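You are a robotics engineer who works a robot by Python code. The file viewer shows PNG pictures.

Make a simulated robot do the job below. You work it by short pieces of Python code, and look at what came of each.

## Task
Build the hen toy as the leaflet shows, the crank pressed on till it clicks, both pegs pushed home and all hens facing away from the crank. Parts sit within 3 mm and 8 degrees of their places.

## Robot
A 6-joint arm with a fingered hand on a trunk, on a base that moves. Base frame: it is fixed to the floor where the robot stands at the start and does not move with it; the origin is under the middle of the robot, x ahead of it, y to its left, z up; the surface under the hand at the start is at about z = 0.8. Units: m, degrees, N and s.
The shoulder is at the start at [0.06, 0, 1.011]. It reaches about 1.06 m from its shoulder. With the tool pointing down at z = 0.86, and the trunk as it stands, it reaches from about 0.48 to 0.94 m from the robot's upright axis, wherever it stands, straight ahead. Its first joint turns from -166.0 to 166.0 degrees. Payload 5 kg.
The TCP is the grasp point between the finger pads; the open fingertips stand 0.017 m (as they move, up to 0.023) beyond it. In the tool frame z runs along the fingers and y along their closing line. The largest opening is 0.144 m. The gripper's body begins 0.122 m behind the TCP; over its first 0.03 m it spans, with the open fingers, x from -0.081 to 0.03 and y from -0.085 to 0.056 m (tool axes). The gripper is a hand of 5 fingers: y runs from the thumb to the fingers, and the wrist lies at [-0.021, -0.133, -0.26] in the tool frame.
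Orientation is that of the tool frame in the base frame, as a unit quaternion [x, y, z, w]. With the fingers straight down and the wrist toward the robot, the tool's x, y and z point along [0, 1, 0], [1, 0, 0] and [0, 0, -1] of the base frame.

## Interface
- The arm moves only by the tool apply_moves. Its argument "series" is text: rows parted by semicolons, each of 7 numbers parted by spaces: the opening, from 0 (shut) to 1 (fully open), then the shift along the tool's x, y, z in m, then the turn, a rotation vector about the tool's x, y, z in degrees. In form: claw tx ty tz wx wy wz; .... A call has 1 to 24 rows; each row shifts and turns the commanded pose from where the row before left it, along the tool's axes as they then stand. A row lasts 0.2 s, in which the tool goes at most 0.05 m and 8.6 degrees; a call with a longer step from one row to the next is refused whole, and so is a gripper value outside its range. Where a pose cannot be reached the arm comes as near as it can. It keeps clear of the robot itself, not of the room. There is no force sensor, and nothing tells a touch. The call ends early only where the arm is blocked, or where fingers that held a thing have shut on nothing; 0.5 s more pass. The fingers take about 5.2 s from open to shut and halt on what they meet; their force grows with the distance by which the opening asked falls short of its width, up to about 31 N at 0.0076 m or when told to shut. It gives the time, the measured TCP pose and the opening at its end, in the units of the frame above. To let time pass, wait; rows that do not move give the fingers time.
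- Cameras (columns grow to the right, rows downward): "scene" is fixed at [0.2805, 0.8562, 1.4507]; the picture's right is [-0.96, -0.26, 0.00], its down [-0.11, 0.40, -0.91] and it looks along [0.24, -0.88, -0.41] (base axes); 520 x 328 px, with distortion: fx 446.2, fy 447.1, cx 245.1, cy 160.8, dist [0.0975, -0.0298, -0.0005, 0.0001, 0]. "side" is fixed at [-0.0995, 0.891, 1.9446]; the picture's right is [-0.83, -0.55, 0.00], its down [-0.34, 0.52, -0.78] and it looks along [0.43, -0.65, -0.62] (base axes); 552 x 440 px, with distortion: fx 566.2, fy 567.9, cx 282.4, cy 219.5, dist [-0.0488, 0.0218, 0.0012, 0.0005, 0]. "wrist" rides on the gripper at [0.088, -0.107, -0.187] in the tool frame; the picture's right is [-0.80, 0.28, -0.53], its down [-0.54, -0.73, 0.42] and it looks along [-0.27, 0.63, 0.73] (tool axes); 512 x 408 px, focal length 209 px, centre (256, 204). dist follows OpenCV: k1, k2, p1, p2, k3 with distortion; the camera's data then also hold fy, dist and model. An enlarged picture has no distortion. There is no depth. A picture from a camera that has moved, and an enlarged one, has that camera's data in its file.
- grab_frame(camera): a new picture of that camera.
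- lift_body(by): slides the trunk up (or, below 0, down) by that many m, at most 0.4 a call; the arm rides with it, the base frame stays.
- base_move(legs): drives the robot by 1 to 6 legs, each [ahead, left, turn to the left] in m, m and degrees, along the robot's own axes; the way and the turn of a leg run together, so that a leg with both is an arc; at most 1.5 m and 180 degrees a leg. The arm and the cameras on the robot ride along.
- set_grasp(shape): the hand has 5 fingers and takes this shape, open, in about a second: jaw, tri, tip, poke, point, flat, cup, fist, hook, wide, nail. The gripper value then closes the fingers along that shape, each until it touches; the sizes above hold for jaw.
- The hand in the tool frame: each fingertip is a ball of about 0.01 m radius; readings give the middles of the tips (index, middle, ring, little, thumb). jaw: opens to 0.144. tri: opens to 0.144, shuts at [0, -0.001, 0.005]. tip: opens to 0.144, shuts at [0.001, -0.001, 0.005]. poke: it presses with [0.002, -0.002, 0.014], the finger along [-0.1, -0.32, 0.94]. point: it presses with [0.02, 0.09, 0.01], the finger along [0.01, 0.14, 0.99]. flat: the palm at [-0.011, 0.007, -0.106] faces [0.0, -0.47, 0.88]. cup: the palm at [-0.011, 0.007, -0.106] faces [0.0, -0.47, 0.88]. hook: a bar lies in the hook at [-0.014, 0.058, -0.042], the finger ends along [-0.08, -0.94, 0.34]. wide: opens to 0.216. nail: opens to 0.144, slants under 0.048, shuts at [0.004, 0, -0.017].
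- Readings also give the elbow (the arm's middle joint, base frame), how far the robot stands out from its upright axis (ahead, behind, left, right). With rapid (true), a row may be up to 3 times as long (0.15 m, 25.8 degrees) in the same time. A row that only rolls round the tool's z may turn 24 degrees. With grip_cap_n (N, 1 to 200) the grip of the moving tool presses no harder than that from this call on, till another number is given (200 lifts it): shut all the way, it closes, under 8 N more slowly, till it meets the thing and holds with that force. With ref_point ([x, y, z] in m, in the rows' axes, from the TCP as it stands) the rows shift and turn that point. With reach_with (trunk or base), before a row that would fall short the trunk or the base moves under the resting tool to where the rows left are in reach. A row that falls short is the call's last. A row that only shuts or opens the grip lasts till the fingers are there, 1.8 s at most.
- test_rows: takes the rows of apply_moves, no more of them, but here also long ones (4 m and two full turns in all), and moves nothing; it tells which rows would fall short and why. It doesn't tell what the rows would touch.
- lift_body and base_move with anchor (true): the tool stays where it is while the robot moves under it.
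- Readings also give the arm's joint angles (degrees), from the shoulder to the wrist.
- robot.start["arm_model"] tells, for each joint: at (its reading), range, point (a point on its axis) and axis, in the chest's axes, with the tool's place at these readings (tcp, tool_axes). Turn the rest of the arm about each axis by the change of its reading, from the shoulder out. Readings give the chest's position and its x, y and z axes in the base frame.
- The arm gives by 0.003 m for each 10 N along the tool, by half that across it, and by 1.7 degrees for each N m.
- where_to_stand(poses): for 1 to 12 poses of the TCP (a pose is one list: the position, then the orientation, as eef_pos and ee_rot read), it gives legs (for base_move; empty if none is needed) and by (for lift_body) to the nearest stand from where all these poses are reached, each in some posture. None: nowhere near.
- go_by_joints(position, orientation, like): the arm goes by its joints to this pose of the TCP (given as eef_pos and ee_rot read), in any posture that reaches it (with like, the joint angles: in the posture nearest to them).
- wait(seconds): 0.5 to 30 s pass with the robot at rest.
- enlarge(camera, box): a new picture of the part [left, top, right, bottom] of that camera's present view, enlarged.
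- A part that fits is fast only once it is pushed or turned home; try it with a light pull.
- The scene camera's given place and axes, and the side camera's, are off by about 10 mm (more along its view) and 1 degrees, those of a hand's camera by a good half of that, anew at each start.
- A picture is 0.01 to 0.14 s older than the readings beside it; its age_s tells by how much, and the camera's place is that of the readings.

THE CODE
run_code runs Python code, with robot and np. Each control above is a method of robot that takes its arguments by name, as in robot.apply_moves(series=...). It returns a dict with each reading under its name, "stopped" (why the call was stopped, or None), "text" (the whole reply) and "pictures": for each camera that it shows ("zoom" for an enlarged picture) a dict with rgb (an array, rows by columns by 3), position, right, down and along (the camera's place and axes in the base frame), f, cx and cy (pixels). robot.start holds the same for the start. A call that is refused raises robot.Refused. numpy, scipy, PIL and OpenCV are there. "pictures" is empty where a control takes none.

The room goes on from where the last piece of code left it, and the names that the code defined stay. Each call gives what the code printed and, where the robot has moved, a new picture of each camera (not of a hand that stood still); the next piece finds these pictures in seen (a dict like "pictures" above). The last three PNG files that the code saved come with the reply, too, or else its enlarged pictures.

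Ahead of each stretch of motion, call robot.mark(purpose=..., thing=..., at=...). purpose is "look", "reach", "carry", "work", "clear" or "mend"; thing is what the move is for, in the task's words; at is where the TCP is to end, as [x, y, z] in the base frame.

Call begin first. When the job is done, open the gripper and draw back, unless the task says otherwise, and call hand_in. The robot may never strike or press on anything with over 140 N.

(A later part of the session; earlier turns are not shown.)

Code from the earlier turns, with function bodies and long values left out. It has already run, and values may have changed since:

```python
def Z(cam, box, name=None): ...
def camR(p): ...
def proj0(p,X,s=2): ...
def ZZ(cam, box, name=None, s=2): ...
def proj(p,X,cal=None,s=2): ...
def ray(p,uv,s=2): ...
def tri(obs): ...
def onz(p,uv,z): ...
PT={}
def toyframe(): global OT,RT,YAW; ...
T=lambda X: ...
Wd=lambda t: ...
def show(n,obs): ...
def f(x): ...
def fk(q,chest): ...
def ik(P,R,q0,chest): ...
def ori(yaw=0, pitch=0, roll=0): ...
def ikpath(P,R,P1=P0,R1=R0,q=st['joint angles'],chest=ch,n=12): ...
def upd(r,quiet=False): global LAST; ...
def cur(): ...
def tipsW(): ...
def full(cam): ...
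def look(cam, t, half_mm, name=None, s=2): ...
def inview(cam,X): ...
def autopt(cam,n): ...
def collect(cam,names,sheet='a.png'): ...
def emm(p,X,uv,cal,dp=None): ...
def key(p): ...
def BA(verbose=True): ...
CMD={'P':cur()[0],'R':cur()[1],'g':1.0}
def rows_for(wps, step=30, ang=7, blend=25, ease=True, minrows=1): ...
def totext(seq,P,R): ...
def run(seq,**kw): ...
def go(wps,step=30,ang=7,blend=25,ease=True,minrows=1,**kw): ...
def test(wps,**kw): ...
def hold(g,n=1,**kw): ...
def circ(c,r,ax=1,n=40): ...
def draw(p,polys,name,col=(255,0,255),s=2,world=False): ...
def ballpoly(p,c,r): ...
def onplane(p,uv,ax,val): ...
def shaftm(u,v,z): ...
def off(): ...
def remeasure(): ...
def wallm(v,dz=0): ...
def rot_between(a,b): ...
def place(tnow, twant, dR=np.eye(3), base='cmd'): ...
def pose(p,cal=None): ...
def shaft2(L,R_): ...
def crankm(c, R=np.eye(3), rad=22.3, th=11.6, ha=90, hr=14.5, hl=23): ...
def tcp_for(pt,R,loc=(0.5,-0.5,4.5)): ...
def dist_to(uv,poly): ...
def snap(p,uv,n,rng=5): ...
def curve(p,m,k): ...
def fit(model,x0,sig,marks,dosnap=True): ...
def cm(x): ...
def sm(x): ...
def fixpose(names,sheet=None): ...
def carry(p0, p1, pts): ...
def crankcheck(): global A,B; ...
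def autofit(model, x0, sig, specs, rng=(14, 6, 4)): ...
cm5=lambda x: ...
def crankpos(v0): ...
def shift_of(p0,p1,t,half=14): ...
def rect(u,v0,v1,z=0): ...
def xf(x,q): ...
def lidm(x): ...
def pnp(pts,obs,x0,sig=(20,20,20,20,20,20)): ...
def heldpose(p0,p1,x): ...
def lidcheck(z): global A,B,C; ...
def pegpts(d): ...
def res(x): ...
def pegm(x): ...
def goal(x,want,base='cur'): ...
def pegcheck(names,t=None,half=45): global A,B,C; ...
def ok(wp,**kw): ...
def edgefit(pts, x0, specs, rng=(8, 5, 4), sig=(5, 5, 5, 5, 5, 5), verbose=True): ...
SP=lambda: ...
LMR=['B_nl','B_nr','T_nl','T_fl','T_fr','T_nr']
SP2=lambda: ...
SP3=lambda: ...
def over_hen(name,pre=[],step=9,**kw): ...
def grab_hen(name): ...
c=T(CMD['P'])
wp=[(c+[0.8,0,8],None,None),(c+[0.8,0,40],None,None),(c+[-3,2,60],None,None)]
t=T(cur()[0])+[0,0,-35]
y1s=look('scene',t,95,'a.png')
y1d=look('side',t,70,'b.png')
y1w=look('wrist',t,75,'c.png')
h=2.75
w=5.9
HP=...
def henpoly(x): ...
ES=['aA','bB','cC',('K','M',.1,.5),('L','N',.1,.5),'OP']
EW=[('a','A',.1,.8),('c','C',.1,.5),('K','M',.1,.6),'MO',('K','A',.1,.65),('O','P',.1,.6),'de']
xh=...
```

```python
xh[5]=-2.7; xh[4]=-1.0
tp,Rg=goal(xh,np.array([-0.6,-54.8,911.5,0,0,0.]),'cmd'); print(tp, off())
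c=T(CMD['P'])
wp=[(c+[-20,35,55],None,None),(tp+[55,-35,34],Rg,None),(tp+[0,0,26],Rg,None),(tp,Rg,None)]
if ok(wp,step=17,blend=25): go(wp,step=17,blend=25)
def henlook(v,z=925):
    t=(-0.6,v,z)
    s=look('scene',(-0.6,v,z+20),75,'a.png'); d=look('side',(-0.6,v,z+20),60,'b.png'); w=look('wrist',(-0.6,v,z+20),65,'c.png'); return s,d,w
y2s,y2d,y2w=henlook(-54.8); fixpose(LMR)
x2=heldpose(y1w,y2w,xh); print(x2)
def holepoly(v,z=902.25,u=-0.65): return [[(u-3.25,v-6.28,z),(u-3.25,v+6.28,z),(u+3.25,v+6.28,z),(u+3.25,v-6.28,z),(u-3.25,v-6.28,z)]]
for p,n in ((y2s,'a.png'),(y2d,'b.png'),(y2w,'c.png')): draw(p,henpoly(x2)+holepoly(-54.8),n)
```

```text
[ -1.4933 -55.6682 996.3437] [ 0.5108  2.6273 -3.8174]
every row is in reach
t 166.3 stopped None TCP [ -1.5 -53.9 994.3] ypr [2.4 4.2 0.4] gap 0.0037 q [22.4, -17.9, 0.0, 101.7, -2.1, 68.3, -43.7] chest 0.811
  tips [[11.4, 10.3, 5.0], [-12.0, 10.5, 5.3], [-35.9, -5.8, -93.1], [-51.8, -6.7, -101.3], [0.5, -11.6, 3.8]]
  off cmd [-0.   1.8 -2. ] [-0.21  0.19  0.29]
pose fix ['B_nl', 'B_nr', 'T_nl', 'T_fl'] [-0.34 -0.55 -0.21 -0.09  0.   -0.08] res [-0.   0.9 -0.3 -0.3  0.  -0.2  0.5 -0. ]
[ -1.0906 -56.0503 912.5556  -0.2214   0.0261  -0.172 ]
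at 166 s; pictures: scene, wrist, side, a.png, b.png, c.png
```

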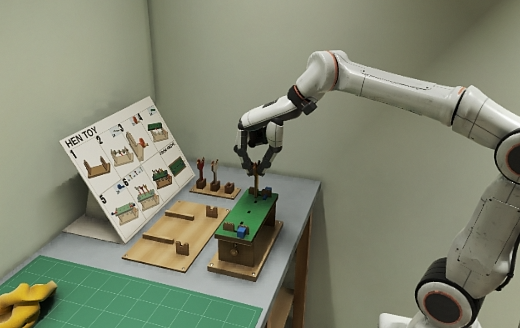

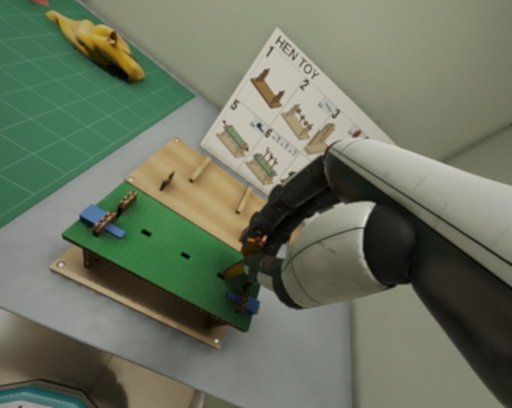

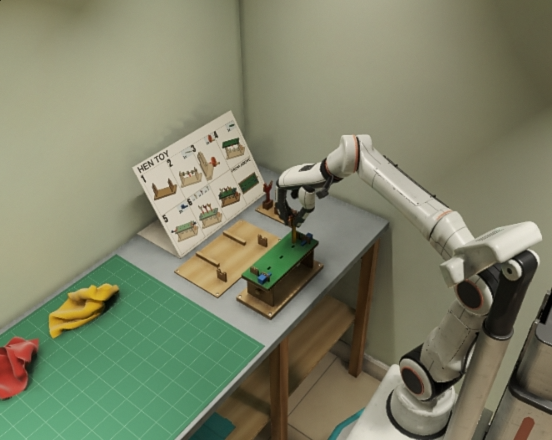

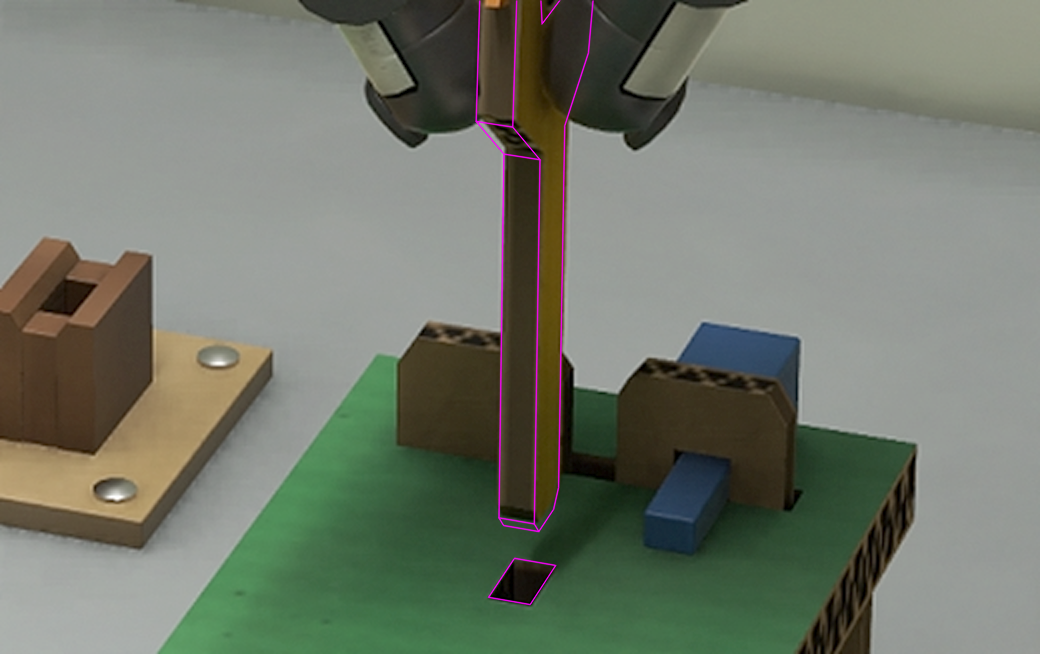

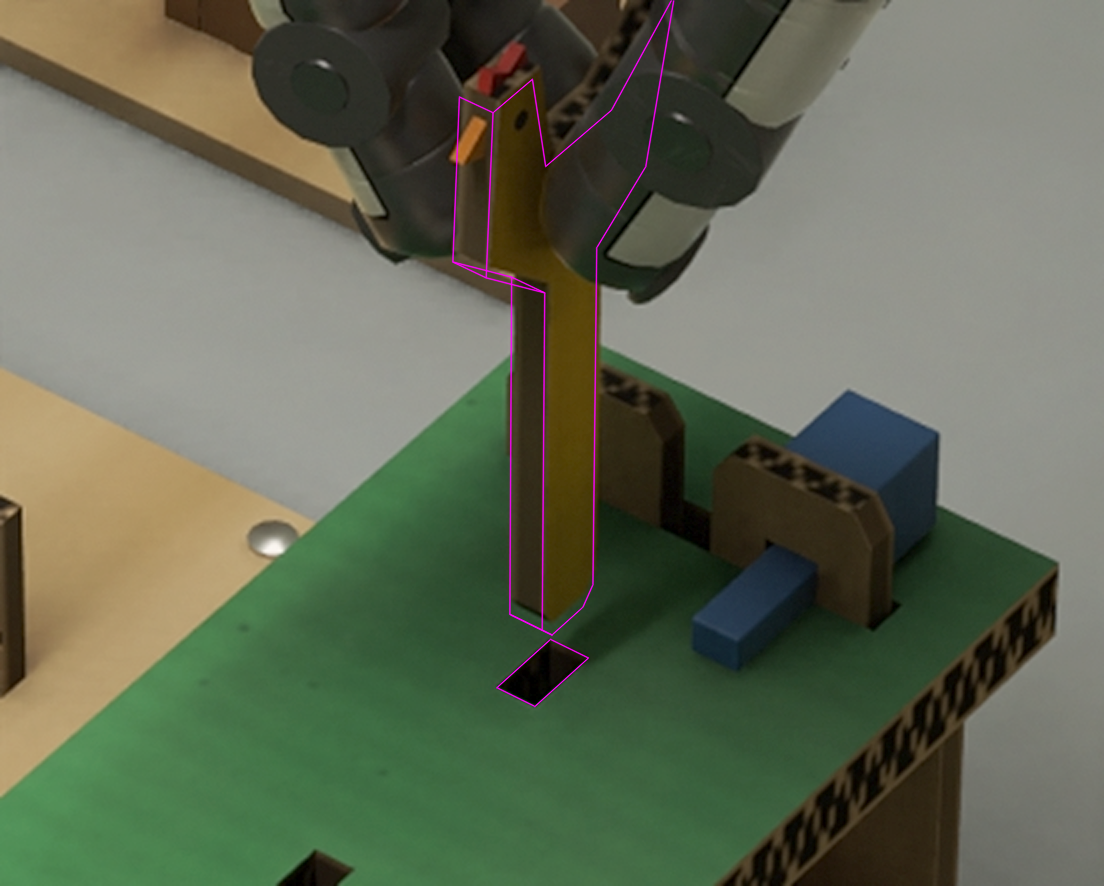

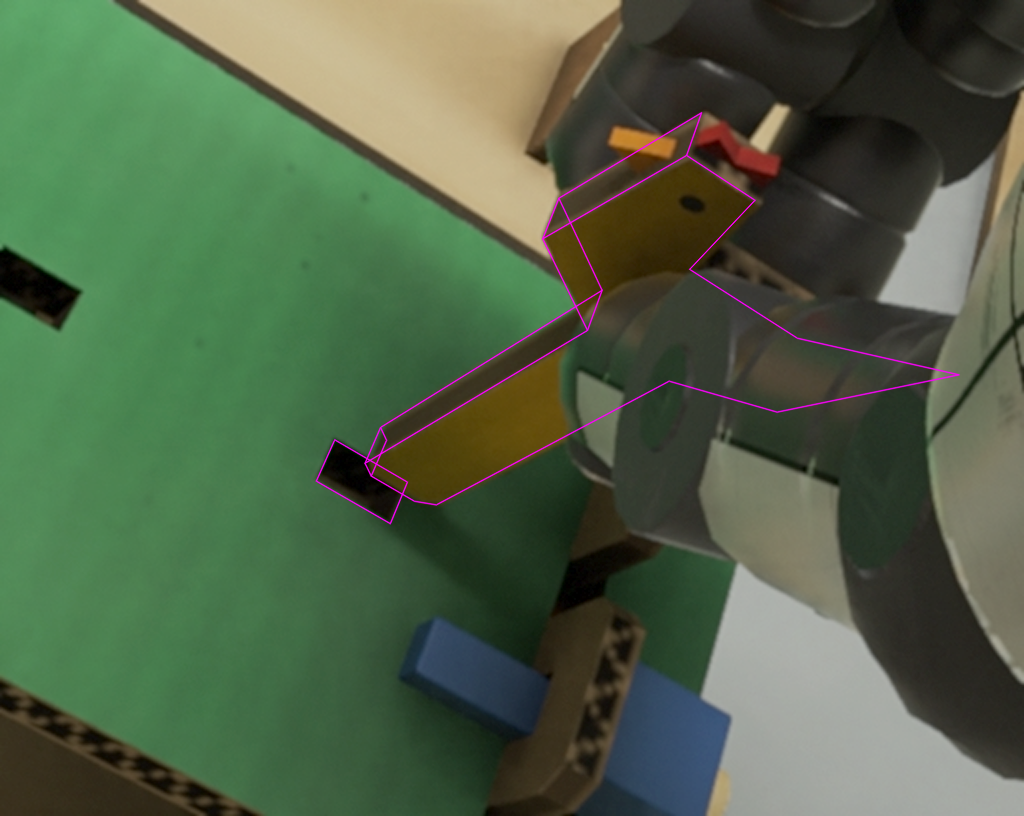

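```python
SS=['aA','bB',('c','C',.1,.85),'df','de','KA','LB']; SD=['aA','bB',('c','C',.1,.8),('K','M',.1,.5),'de','df','MO','OP']
def henfit(x0,s,d,w,rng=(6,4,3)):
    x=edgefit(HP,x0,[(s,SS),(d,SD),(w,EW+[('b','B',.1,.7)])],rng=rng); return x
def hendraw(x,s,d,w,v):
    for p,n in ((s,'a.png'),(d,'b.png'),(w,'c.png')): draw(p,henpoly(x)+holepoly(v),n)
x2b=pnp(HP,[(y2s,{'A':(540,153),'d':(540,521),'f':(503,516),'K':(513,120)}),(y2d,{'A':(549,283),'M':(498,100),'E':(521,120),'O':(537,65),'d':(552,621),'e':(586,597)}),(y2w,{'K':(544,238),'M':(692,157),'O':(761,203),'E':(692,204),'a':(366,462)})],x2)
x2b=henfit(x2b,y2s,y2d,y2w); hendraw(x2b,y2s,y2d,y2w,-54.8)
```

```text
pose [ -1.05 -56.4  914.09  -0.4   -0.57  -0.77] sd [0.19 0.33 0.23 0.13 0.13 0.76] 
res [4.5 1.1 1.4 3.9 2.4 6.4 5.8 8.2 4.5 1.7 4.4 0.4 0.5 4.7 5.9]
edge pose [ -0.58 -57.03 913.58  -0.56  -0.63  -1.14] sd [0.16 0.22 0.17 0.16 0.19 0.76]
{'sc:aA': 0.1, 'sc:bB': -0.7, 'sc:cC': 0.8, 'sc:df': -0.2, 'sc:de': 0.6, 'sc:KA': 0.9, 'sc:LB': 0.9, 'si:aA': 0.8, 'si:bB': -1.3, 'si:cC': 1.3, 'si:KM': 2.0, 'si:de': -2.3, 'si:df': 0.6, 'si:MO': -1.2, 'si:OP': -2.7, 'wr:aA': -0.6, 'wr:cC': -0.6, 'wr:KM': -0.8, 'wr:MO': -0.1, 'wr:KA': 1.2, 'wr:OP': -0.0, 'wr:de': 1.7, 'wr:bB': -0.5}
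at 166 s; pictures: a.png, b.png, c.png
```

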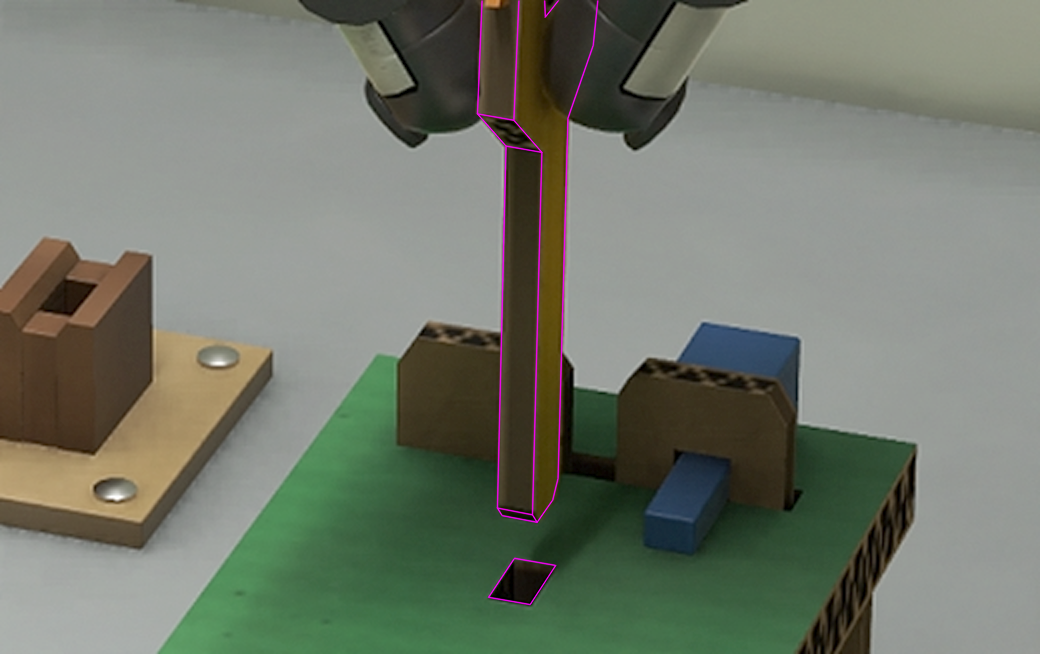

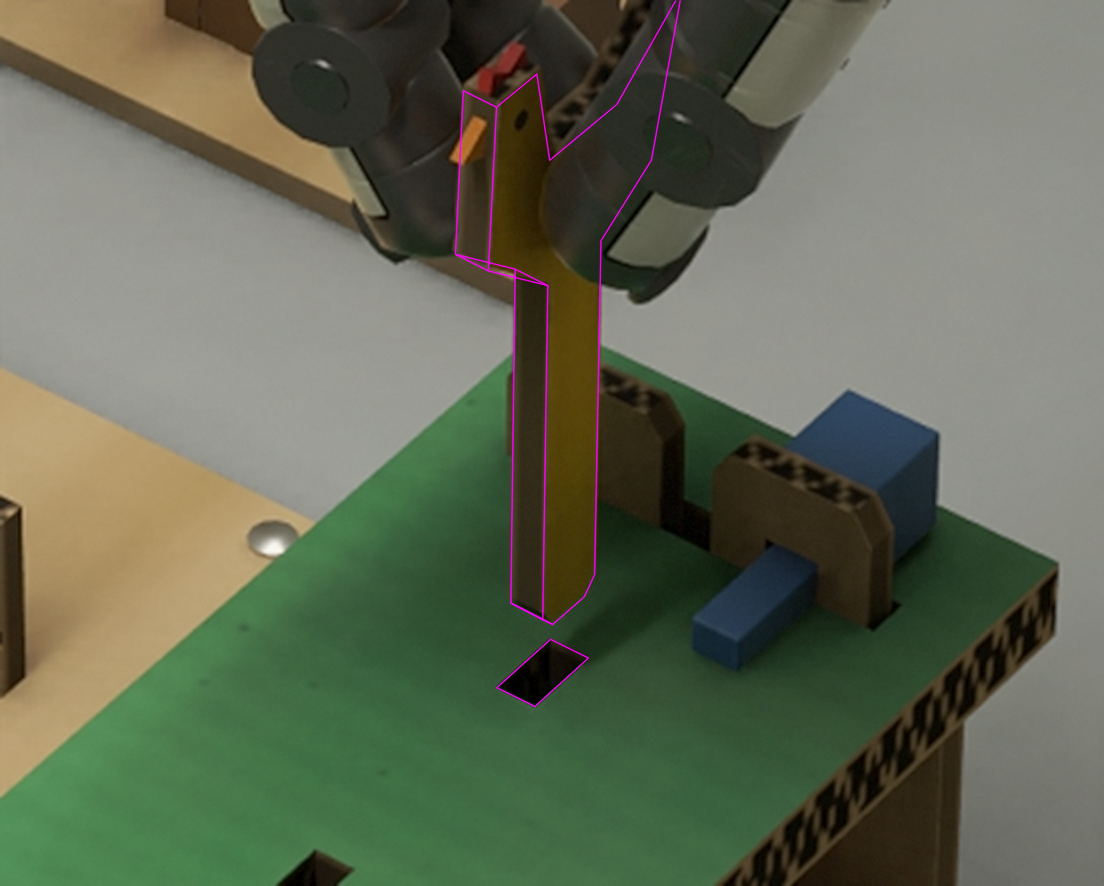

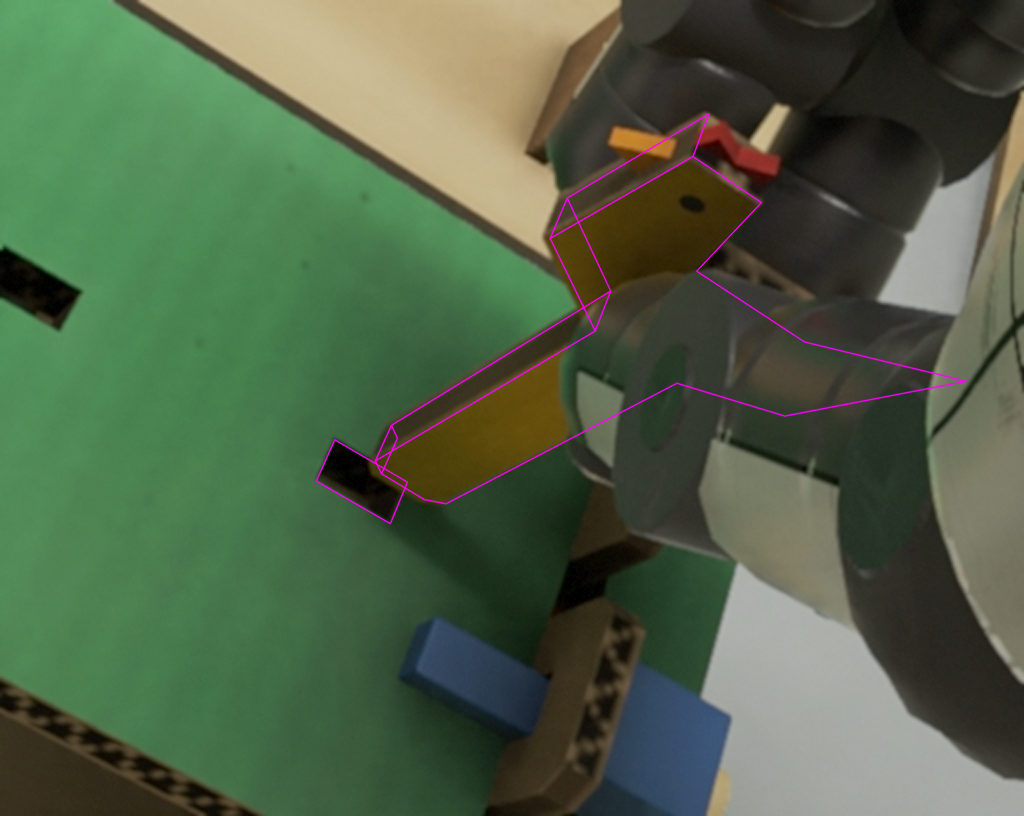

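```python
xe=np.array([-0.9,-56.5,913.9,-0.4,-0.4,-0.7])
tp,Rg=goal(xe,np.array([-0.65,-54.8,904.6,0,0,0.]),'cmd')
go([(tp,Rg,None)],step=4)
def closelook(v,z=908):
    return look('scene',(-0.6,v,z),30,'a.png'),look('side',(-0.6,v,z),30,'b.png'),look('wrist',(-0.6,v,z+5),40,'c.png')
y3s,y3d,y3w=closelook(-54.8); fixpose(LMR)
x3=heldpose(y2w,y3w,xe); print(x3)
```

```text
t 168.1 stopped None TCP [ -1.6 -54.  984. ] ypr [3.3 4.2 1. ] gap 0.0037 q [23.0, -17.7, 0.0, 102.8, -0.3, 67.7, -45.5] chest 0.811
  tips [[11.4, 10.3, 5.0], [-12.0, 10.5, 5.3], [-35.9, -5.8, -93.1], [-51.8, -6.7, -101.3], [0.5, -11.6, 3.8]]
  off cmd [-0.9  0.5 -3. ] [-0.58  0.4   0.01]
pose fix ['B_nl', 'B_nr', 'T_nl', 'T_fl'] [-0.53  0.24 -0.43  0.09  0.01 -0.02] res [-0.3  0.7 -0.4 -0.5 -0.1  0.2  0.7 -0.2]
[ -0.6738 -55.5119 904.2182   0.1335  -0.1634   0.3183]
at 168 s; pictures: scene, wrist, side, a.png, b.png, c.png
```

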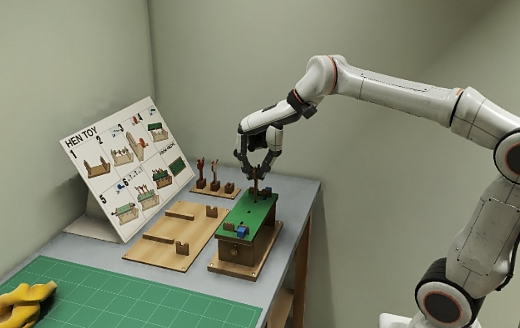

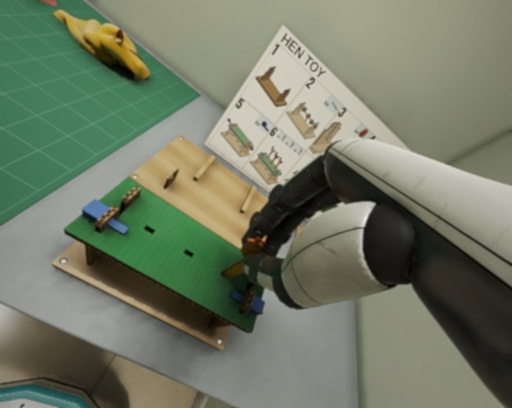

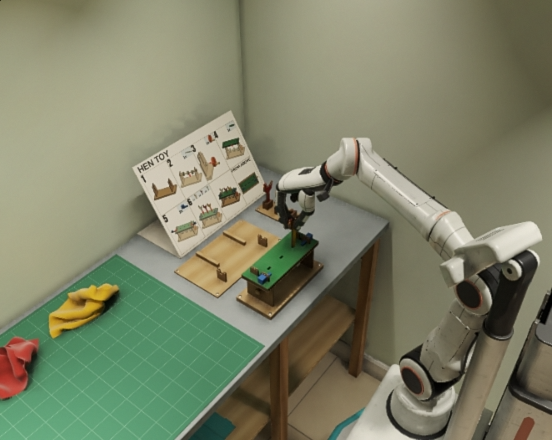

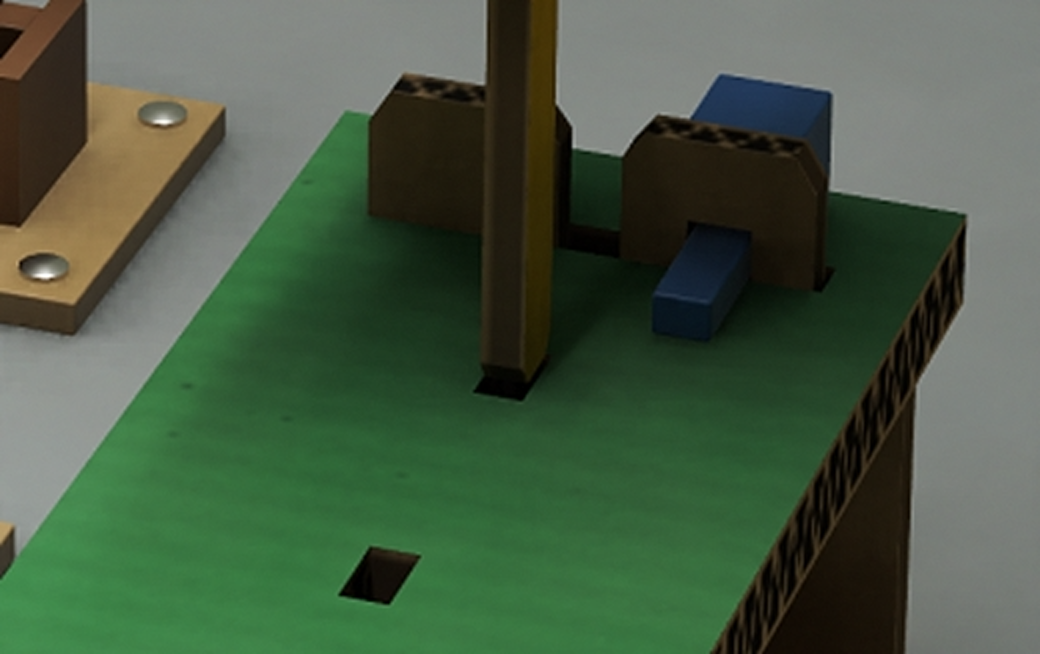

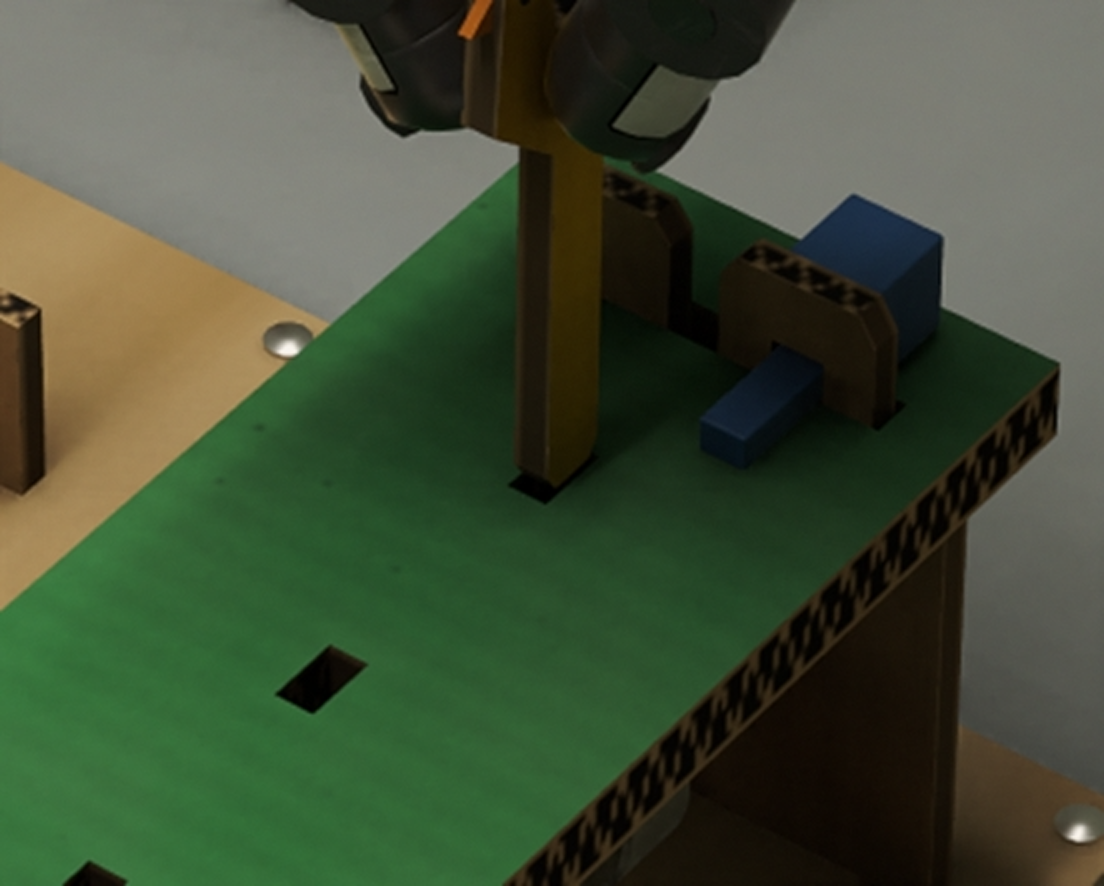

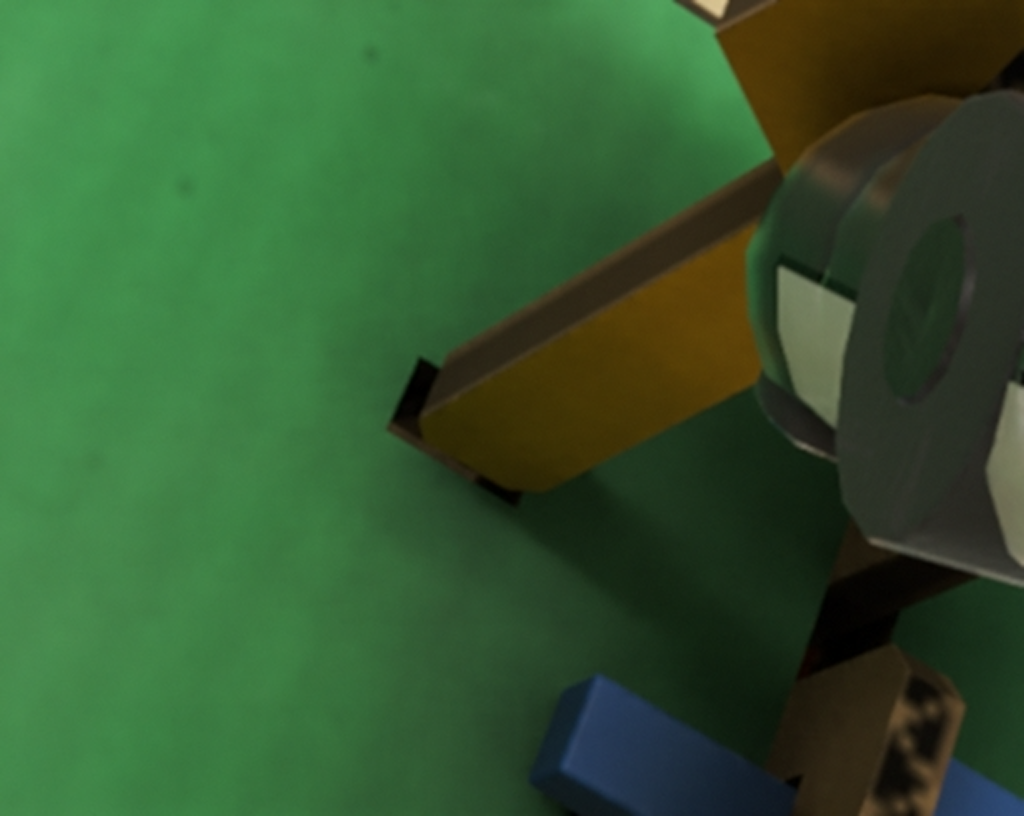

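```python
def holefit(v,s,d,w):
    H={'p':(-3.25,-6.28,0),'q':(-3.25,6.28,0),'r':(3.25,6.28,0),'s':(3.25,-6.28,0)}
    return edgefit(H,[-0.65,v,902.25,0,0,0],[(p,[('p','q',.4,.9),'qr']) for p in (s,d,w)],rng=(4,3),sig=(2,2,.1,.05,.05,.05))
def stemfit(x0,s,d,w):
    return edgefit(HP,x0,[(s,[('a','A',.05,.7),('b','B',.05,.3),('c','C',.05,.25),'df','de']),(d,['aA','bB',('c','C',.05,.4),'de','df']),(w,[('a','A',.05,.8),('b','B',.05,.7),('c','C',.05,.5),'de',('K','A',.1,.6)])],rng=(6,4,3),sig=(2,2,2,.5,.5,1))
holefit(-54.8,y3s,y3d,y3w)
x3b=stemfit(x3,y3s,y3d,y3w); hendraw(x3b,y3s,y3d,y3w,-54.8)
```

```text
edge pose [ -0.7  -54.88 902.15  -0.    -0.    -0.  ] sd [0.17 0.19 0.23 0.1  0.1  0.1 ]
{'sc:pq': -0.9, 'sc:qr': -1.1, 'si:pq': 0.3, 'si:qr': 1.1, 'wr:pq': 0.6, 'wr:qr': -0.2}
edge pose [ -0.88 -55.53 902.89  -0.02   0.17   0.21] sd [0.17 0.27 0.22 0.26 0.24 1.  ]
{'sc:aA': 1.8, 'sc:bB': 0.1, 'sc:cC': 1.2, 'sc:df': -0.3, 'sc:de': 0.5, 'si:aA': 0.2, 'si:bB': -0.4, 'si:cC': 0.3, 'si:de': -0.6, 'si:df': -0.6, 'wr:aA': 0.5, 'wr:bB': -0.2, 'wr:cC': -0.1, 'wr:de': -1.3, 'wr:KA': 0.0}
at 168 s; pictures: a.png, b.png, c.png
```

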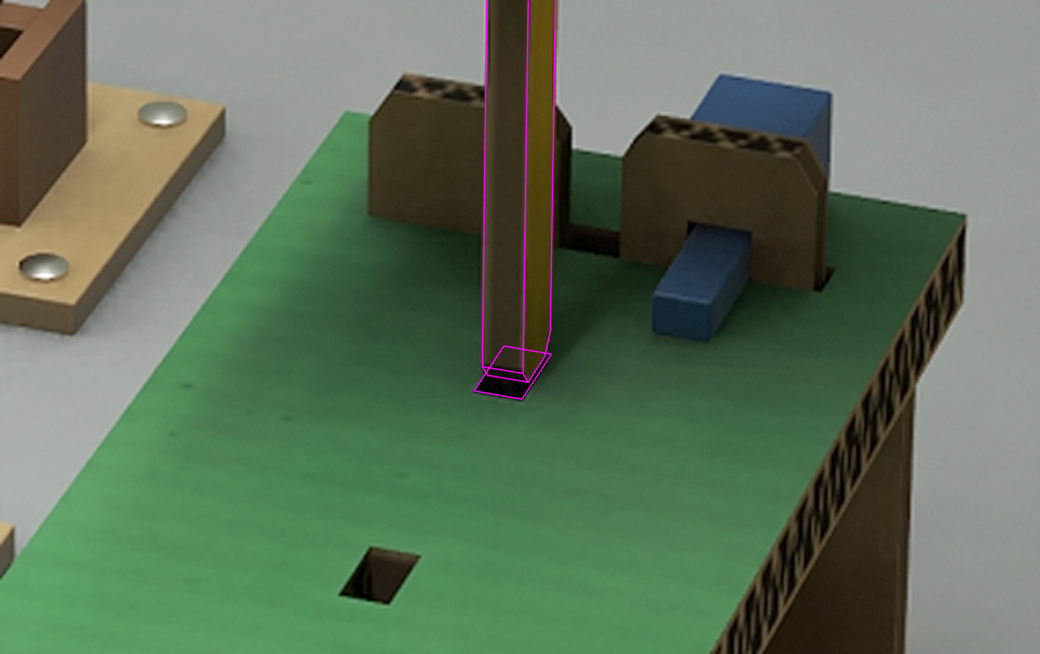

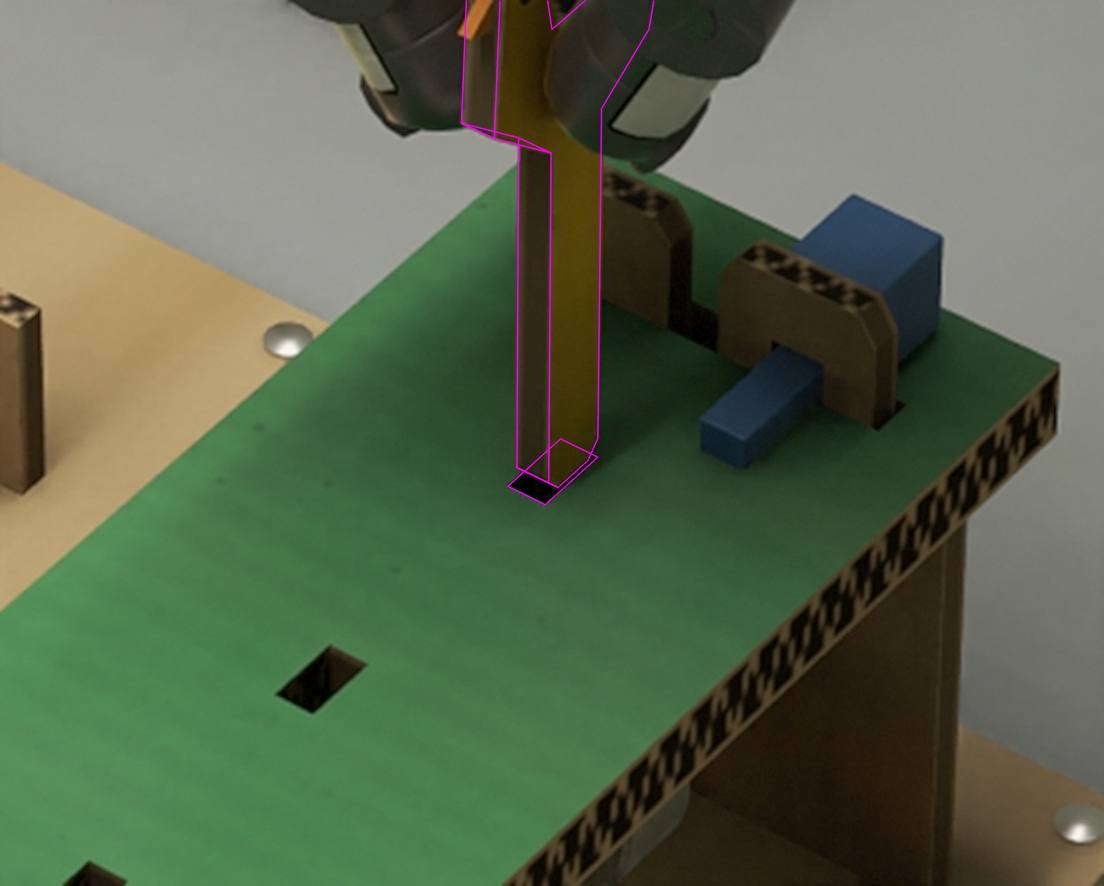

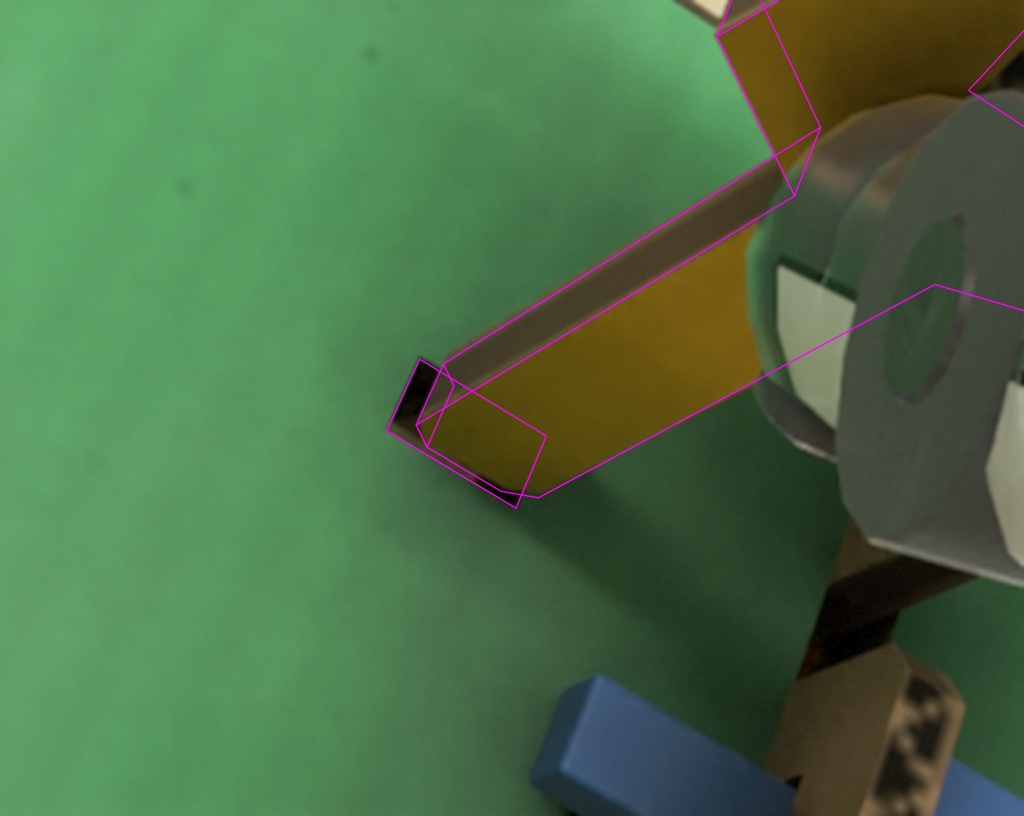

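```python
c=T(CMD['P'])
go([(c+[0.1,0.5,-2.5],None,None),(c+[0.1,0.6,-7],None,None)],step=2,blend=1)
y4s,y4d,y4w=closelook(-54.8); fixpose(LMR)
x4=heldpose(y3w,y4w,x3b); print(x4); hendraw(x4,y4s,y4d,y4w,-54.8)
```

```text
t 169.3 stopped None TCP [ -0.  -50.3 977. ] ypr [3.3 4.1 0.9] gap 0.0039 q [22.5, -18.0, 0.0, 104.0, 0.0, 66.4, -44.9] chest 0.811
  tips [[11.4, 10.3, 5.0], [-12.0, 10.5, 5.3], [-35.9, -5.8, -93.1], [-51.8, -6.7, -101.3], [0.5, -11.6, 3.8]]
  off cmd [ 0.5  3.6 -3. ] [-0.5   0.32  0.08]
pose fix ['B_nl', 'B_nr', 'T_nl', 'T_fl'] [-0.08 -0.03 -0.71 -0.01  0.01 -0.01] res [-0.2  0.6 -0.2 -0.7 -0.2  0.2  0.7  0.1]
[ -0.3463 -53.1718 895.5229  -0.0742   0.1504   0.1805]
at 169 s; pictures: scene, wrist, side, a.png, b.png, c.png
```

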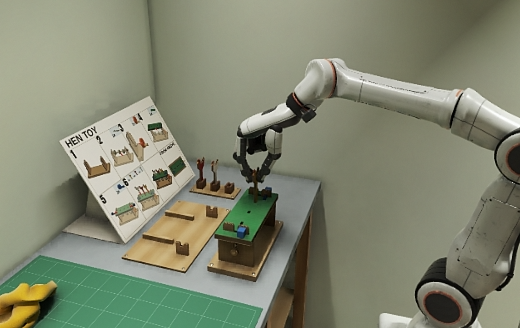

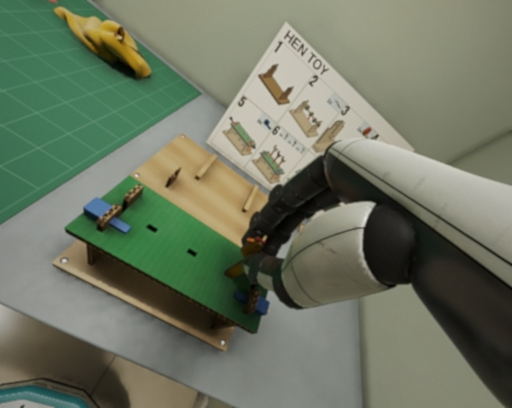

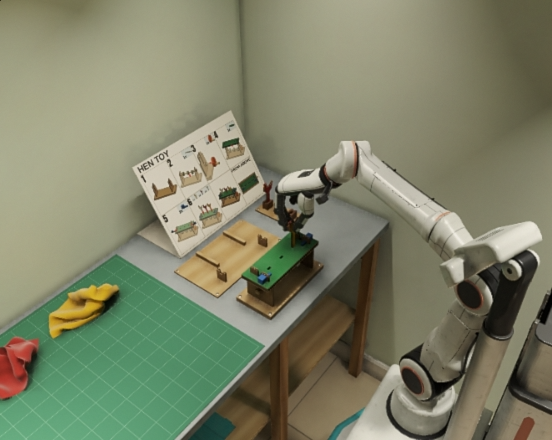

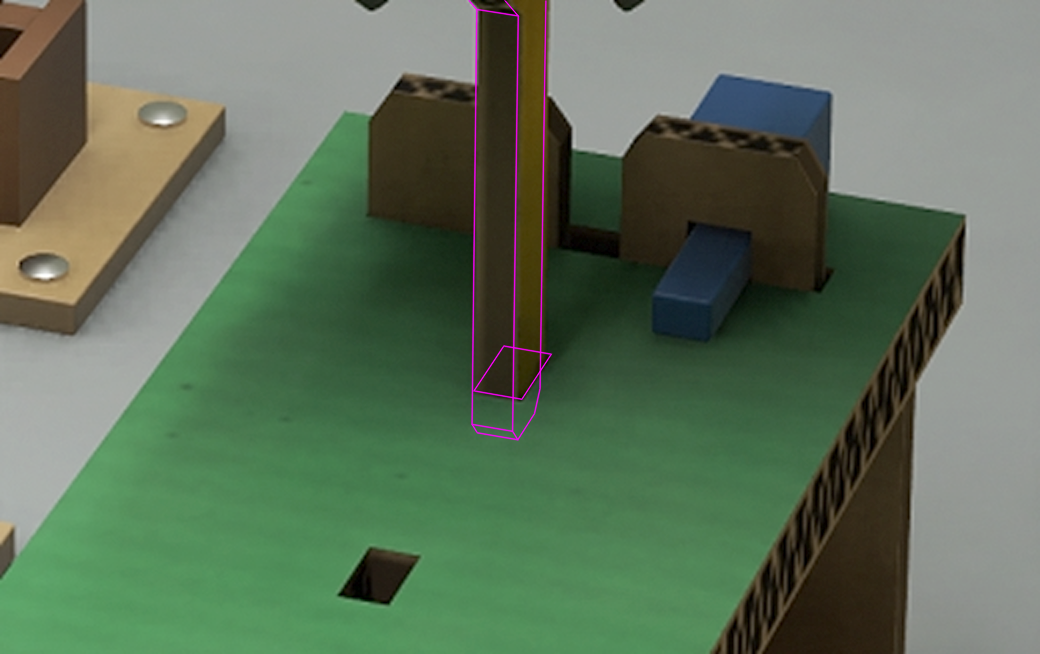

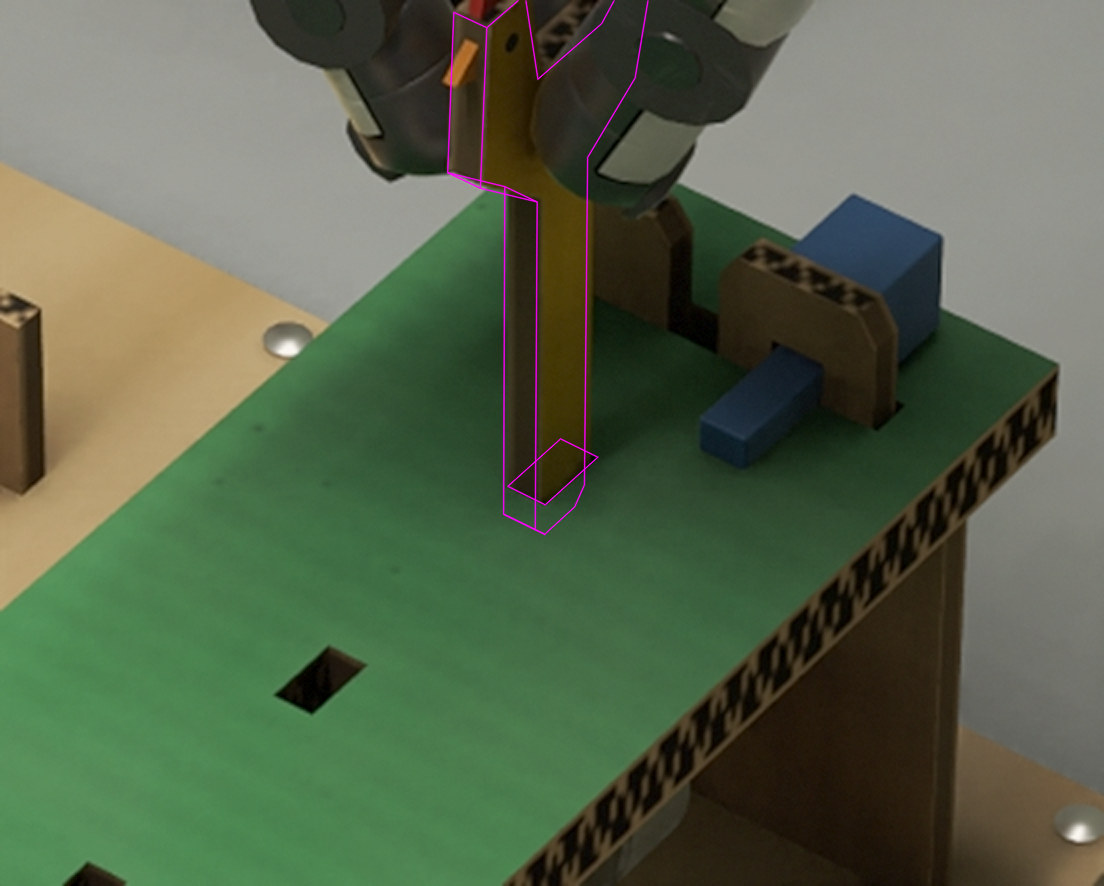

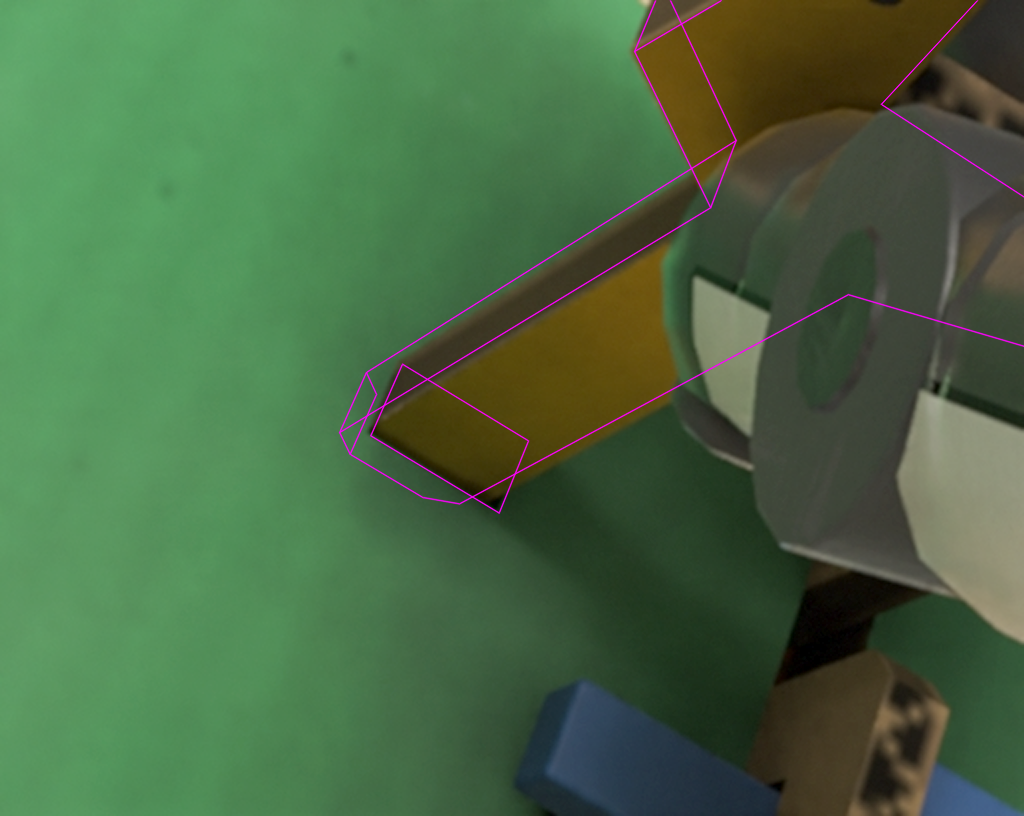

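```python
c=T(CMD['P'])
go([(c+[-0.1,-0.8,-5],None,None),(c+[-0.1,-0.9,-25],None,None)],step=4,blend=2)
y5s,y5d,y5w=henlook(-54.8,905); fixpose(LMR)
x5=heldpose(y3w,y5w,x3b); print(x5); hendraw(x5,y5s,y5d,y5w,-54.8)
```

```text
t 171.2 stopped None TCP [ -1.7 -53.5 951.6] ypr [3.3 4.2 1. ] gap 0.0026 q [22.9, -18.5, 0.0, 108.0, 2.3, 62.5, -45.6] chest 0.811
  tips [[11.4, 10.3, 5.0], [-13.8, 10.5, 5.1], [-35.9, -5.8, -93.1], [-51.8, -6.7, -101.3], [-0.1, -10.3, 3.9]]
  off cmd [-1.1  1.3 -3.4] [-0.58  0.4   0.01]
pose fix ['B_nl', 'B_nr', 'T_fl'] [ 0.2   0.26 -0.02  0.05 -0.06 -0.  ] res [-0.4  0.3 -0.  -0.5  0.4  0.1]
[ -0.7652 -54.918  870.0829   0.0274   0.0967   0.2056]
at 171 s; pictures: scene, wrist, side, a.png, b.png, c.png
```

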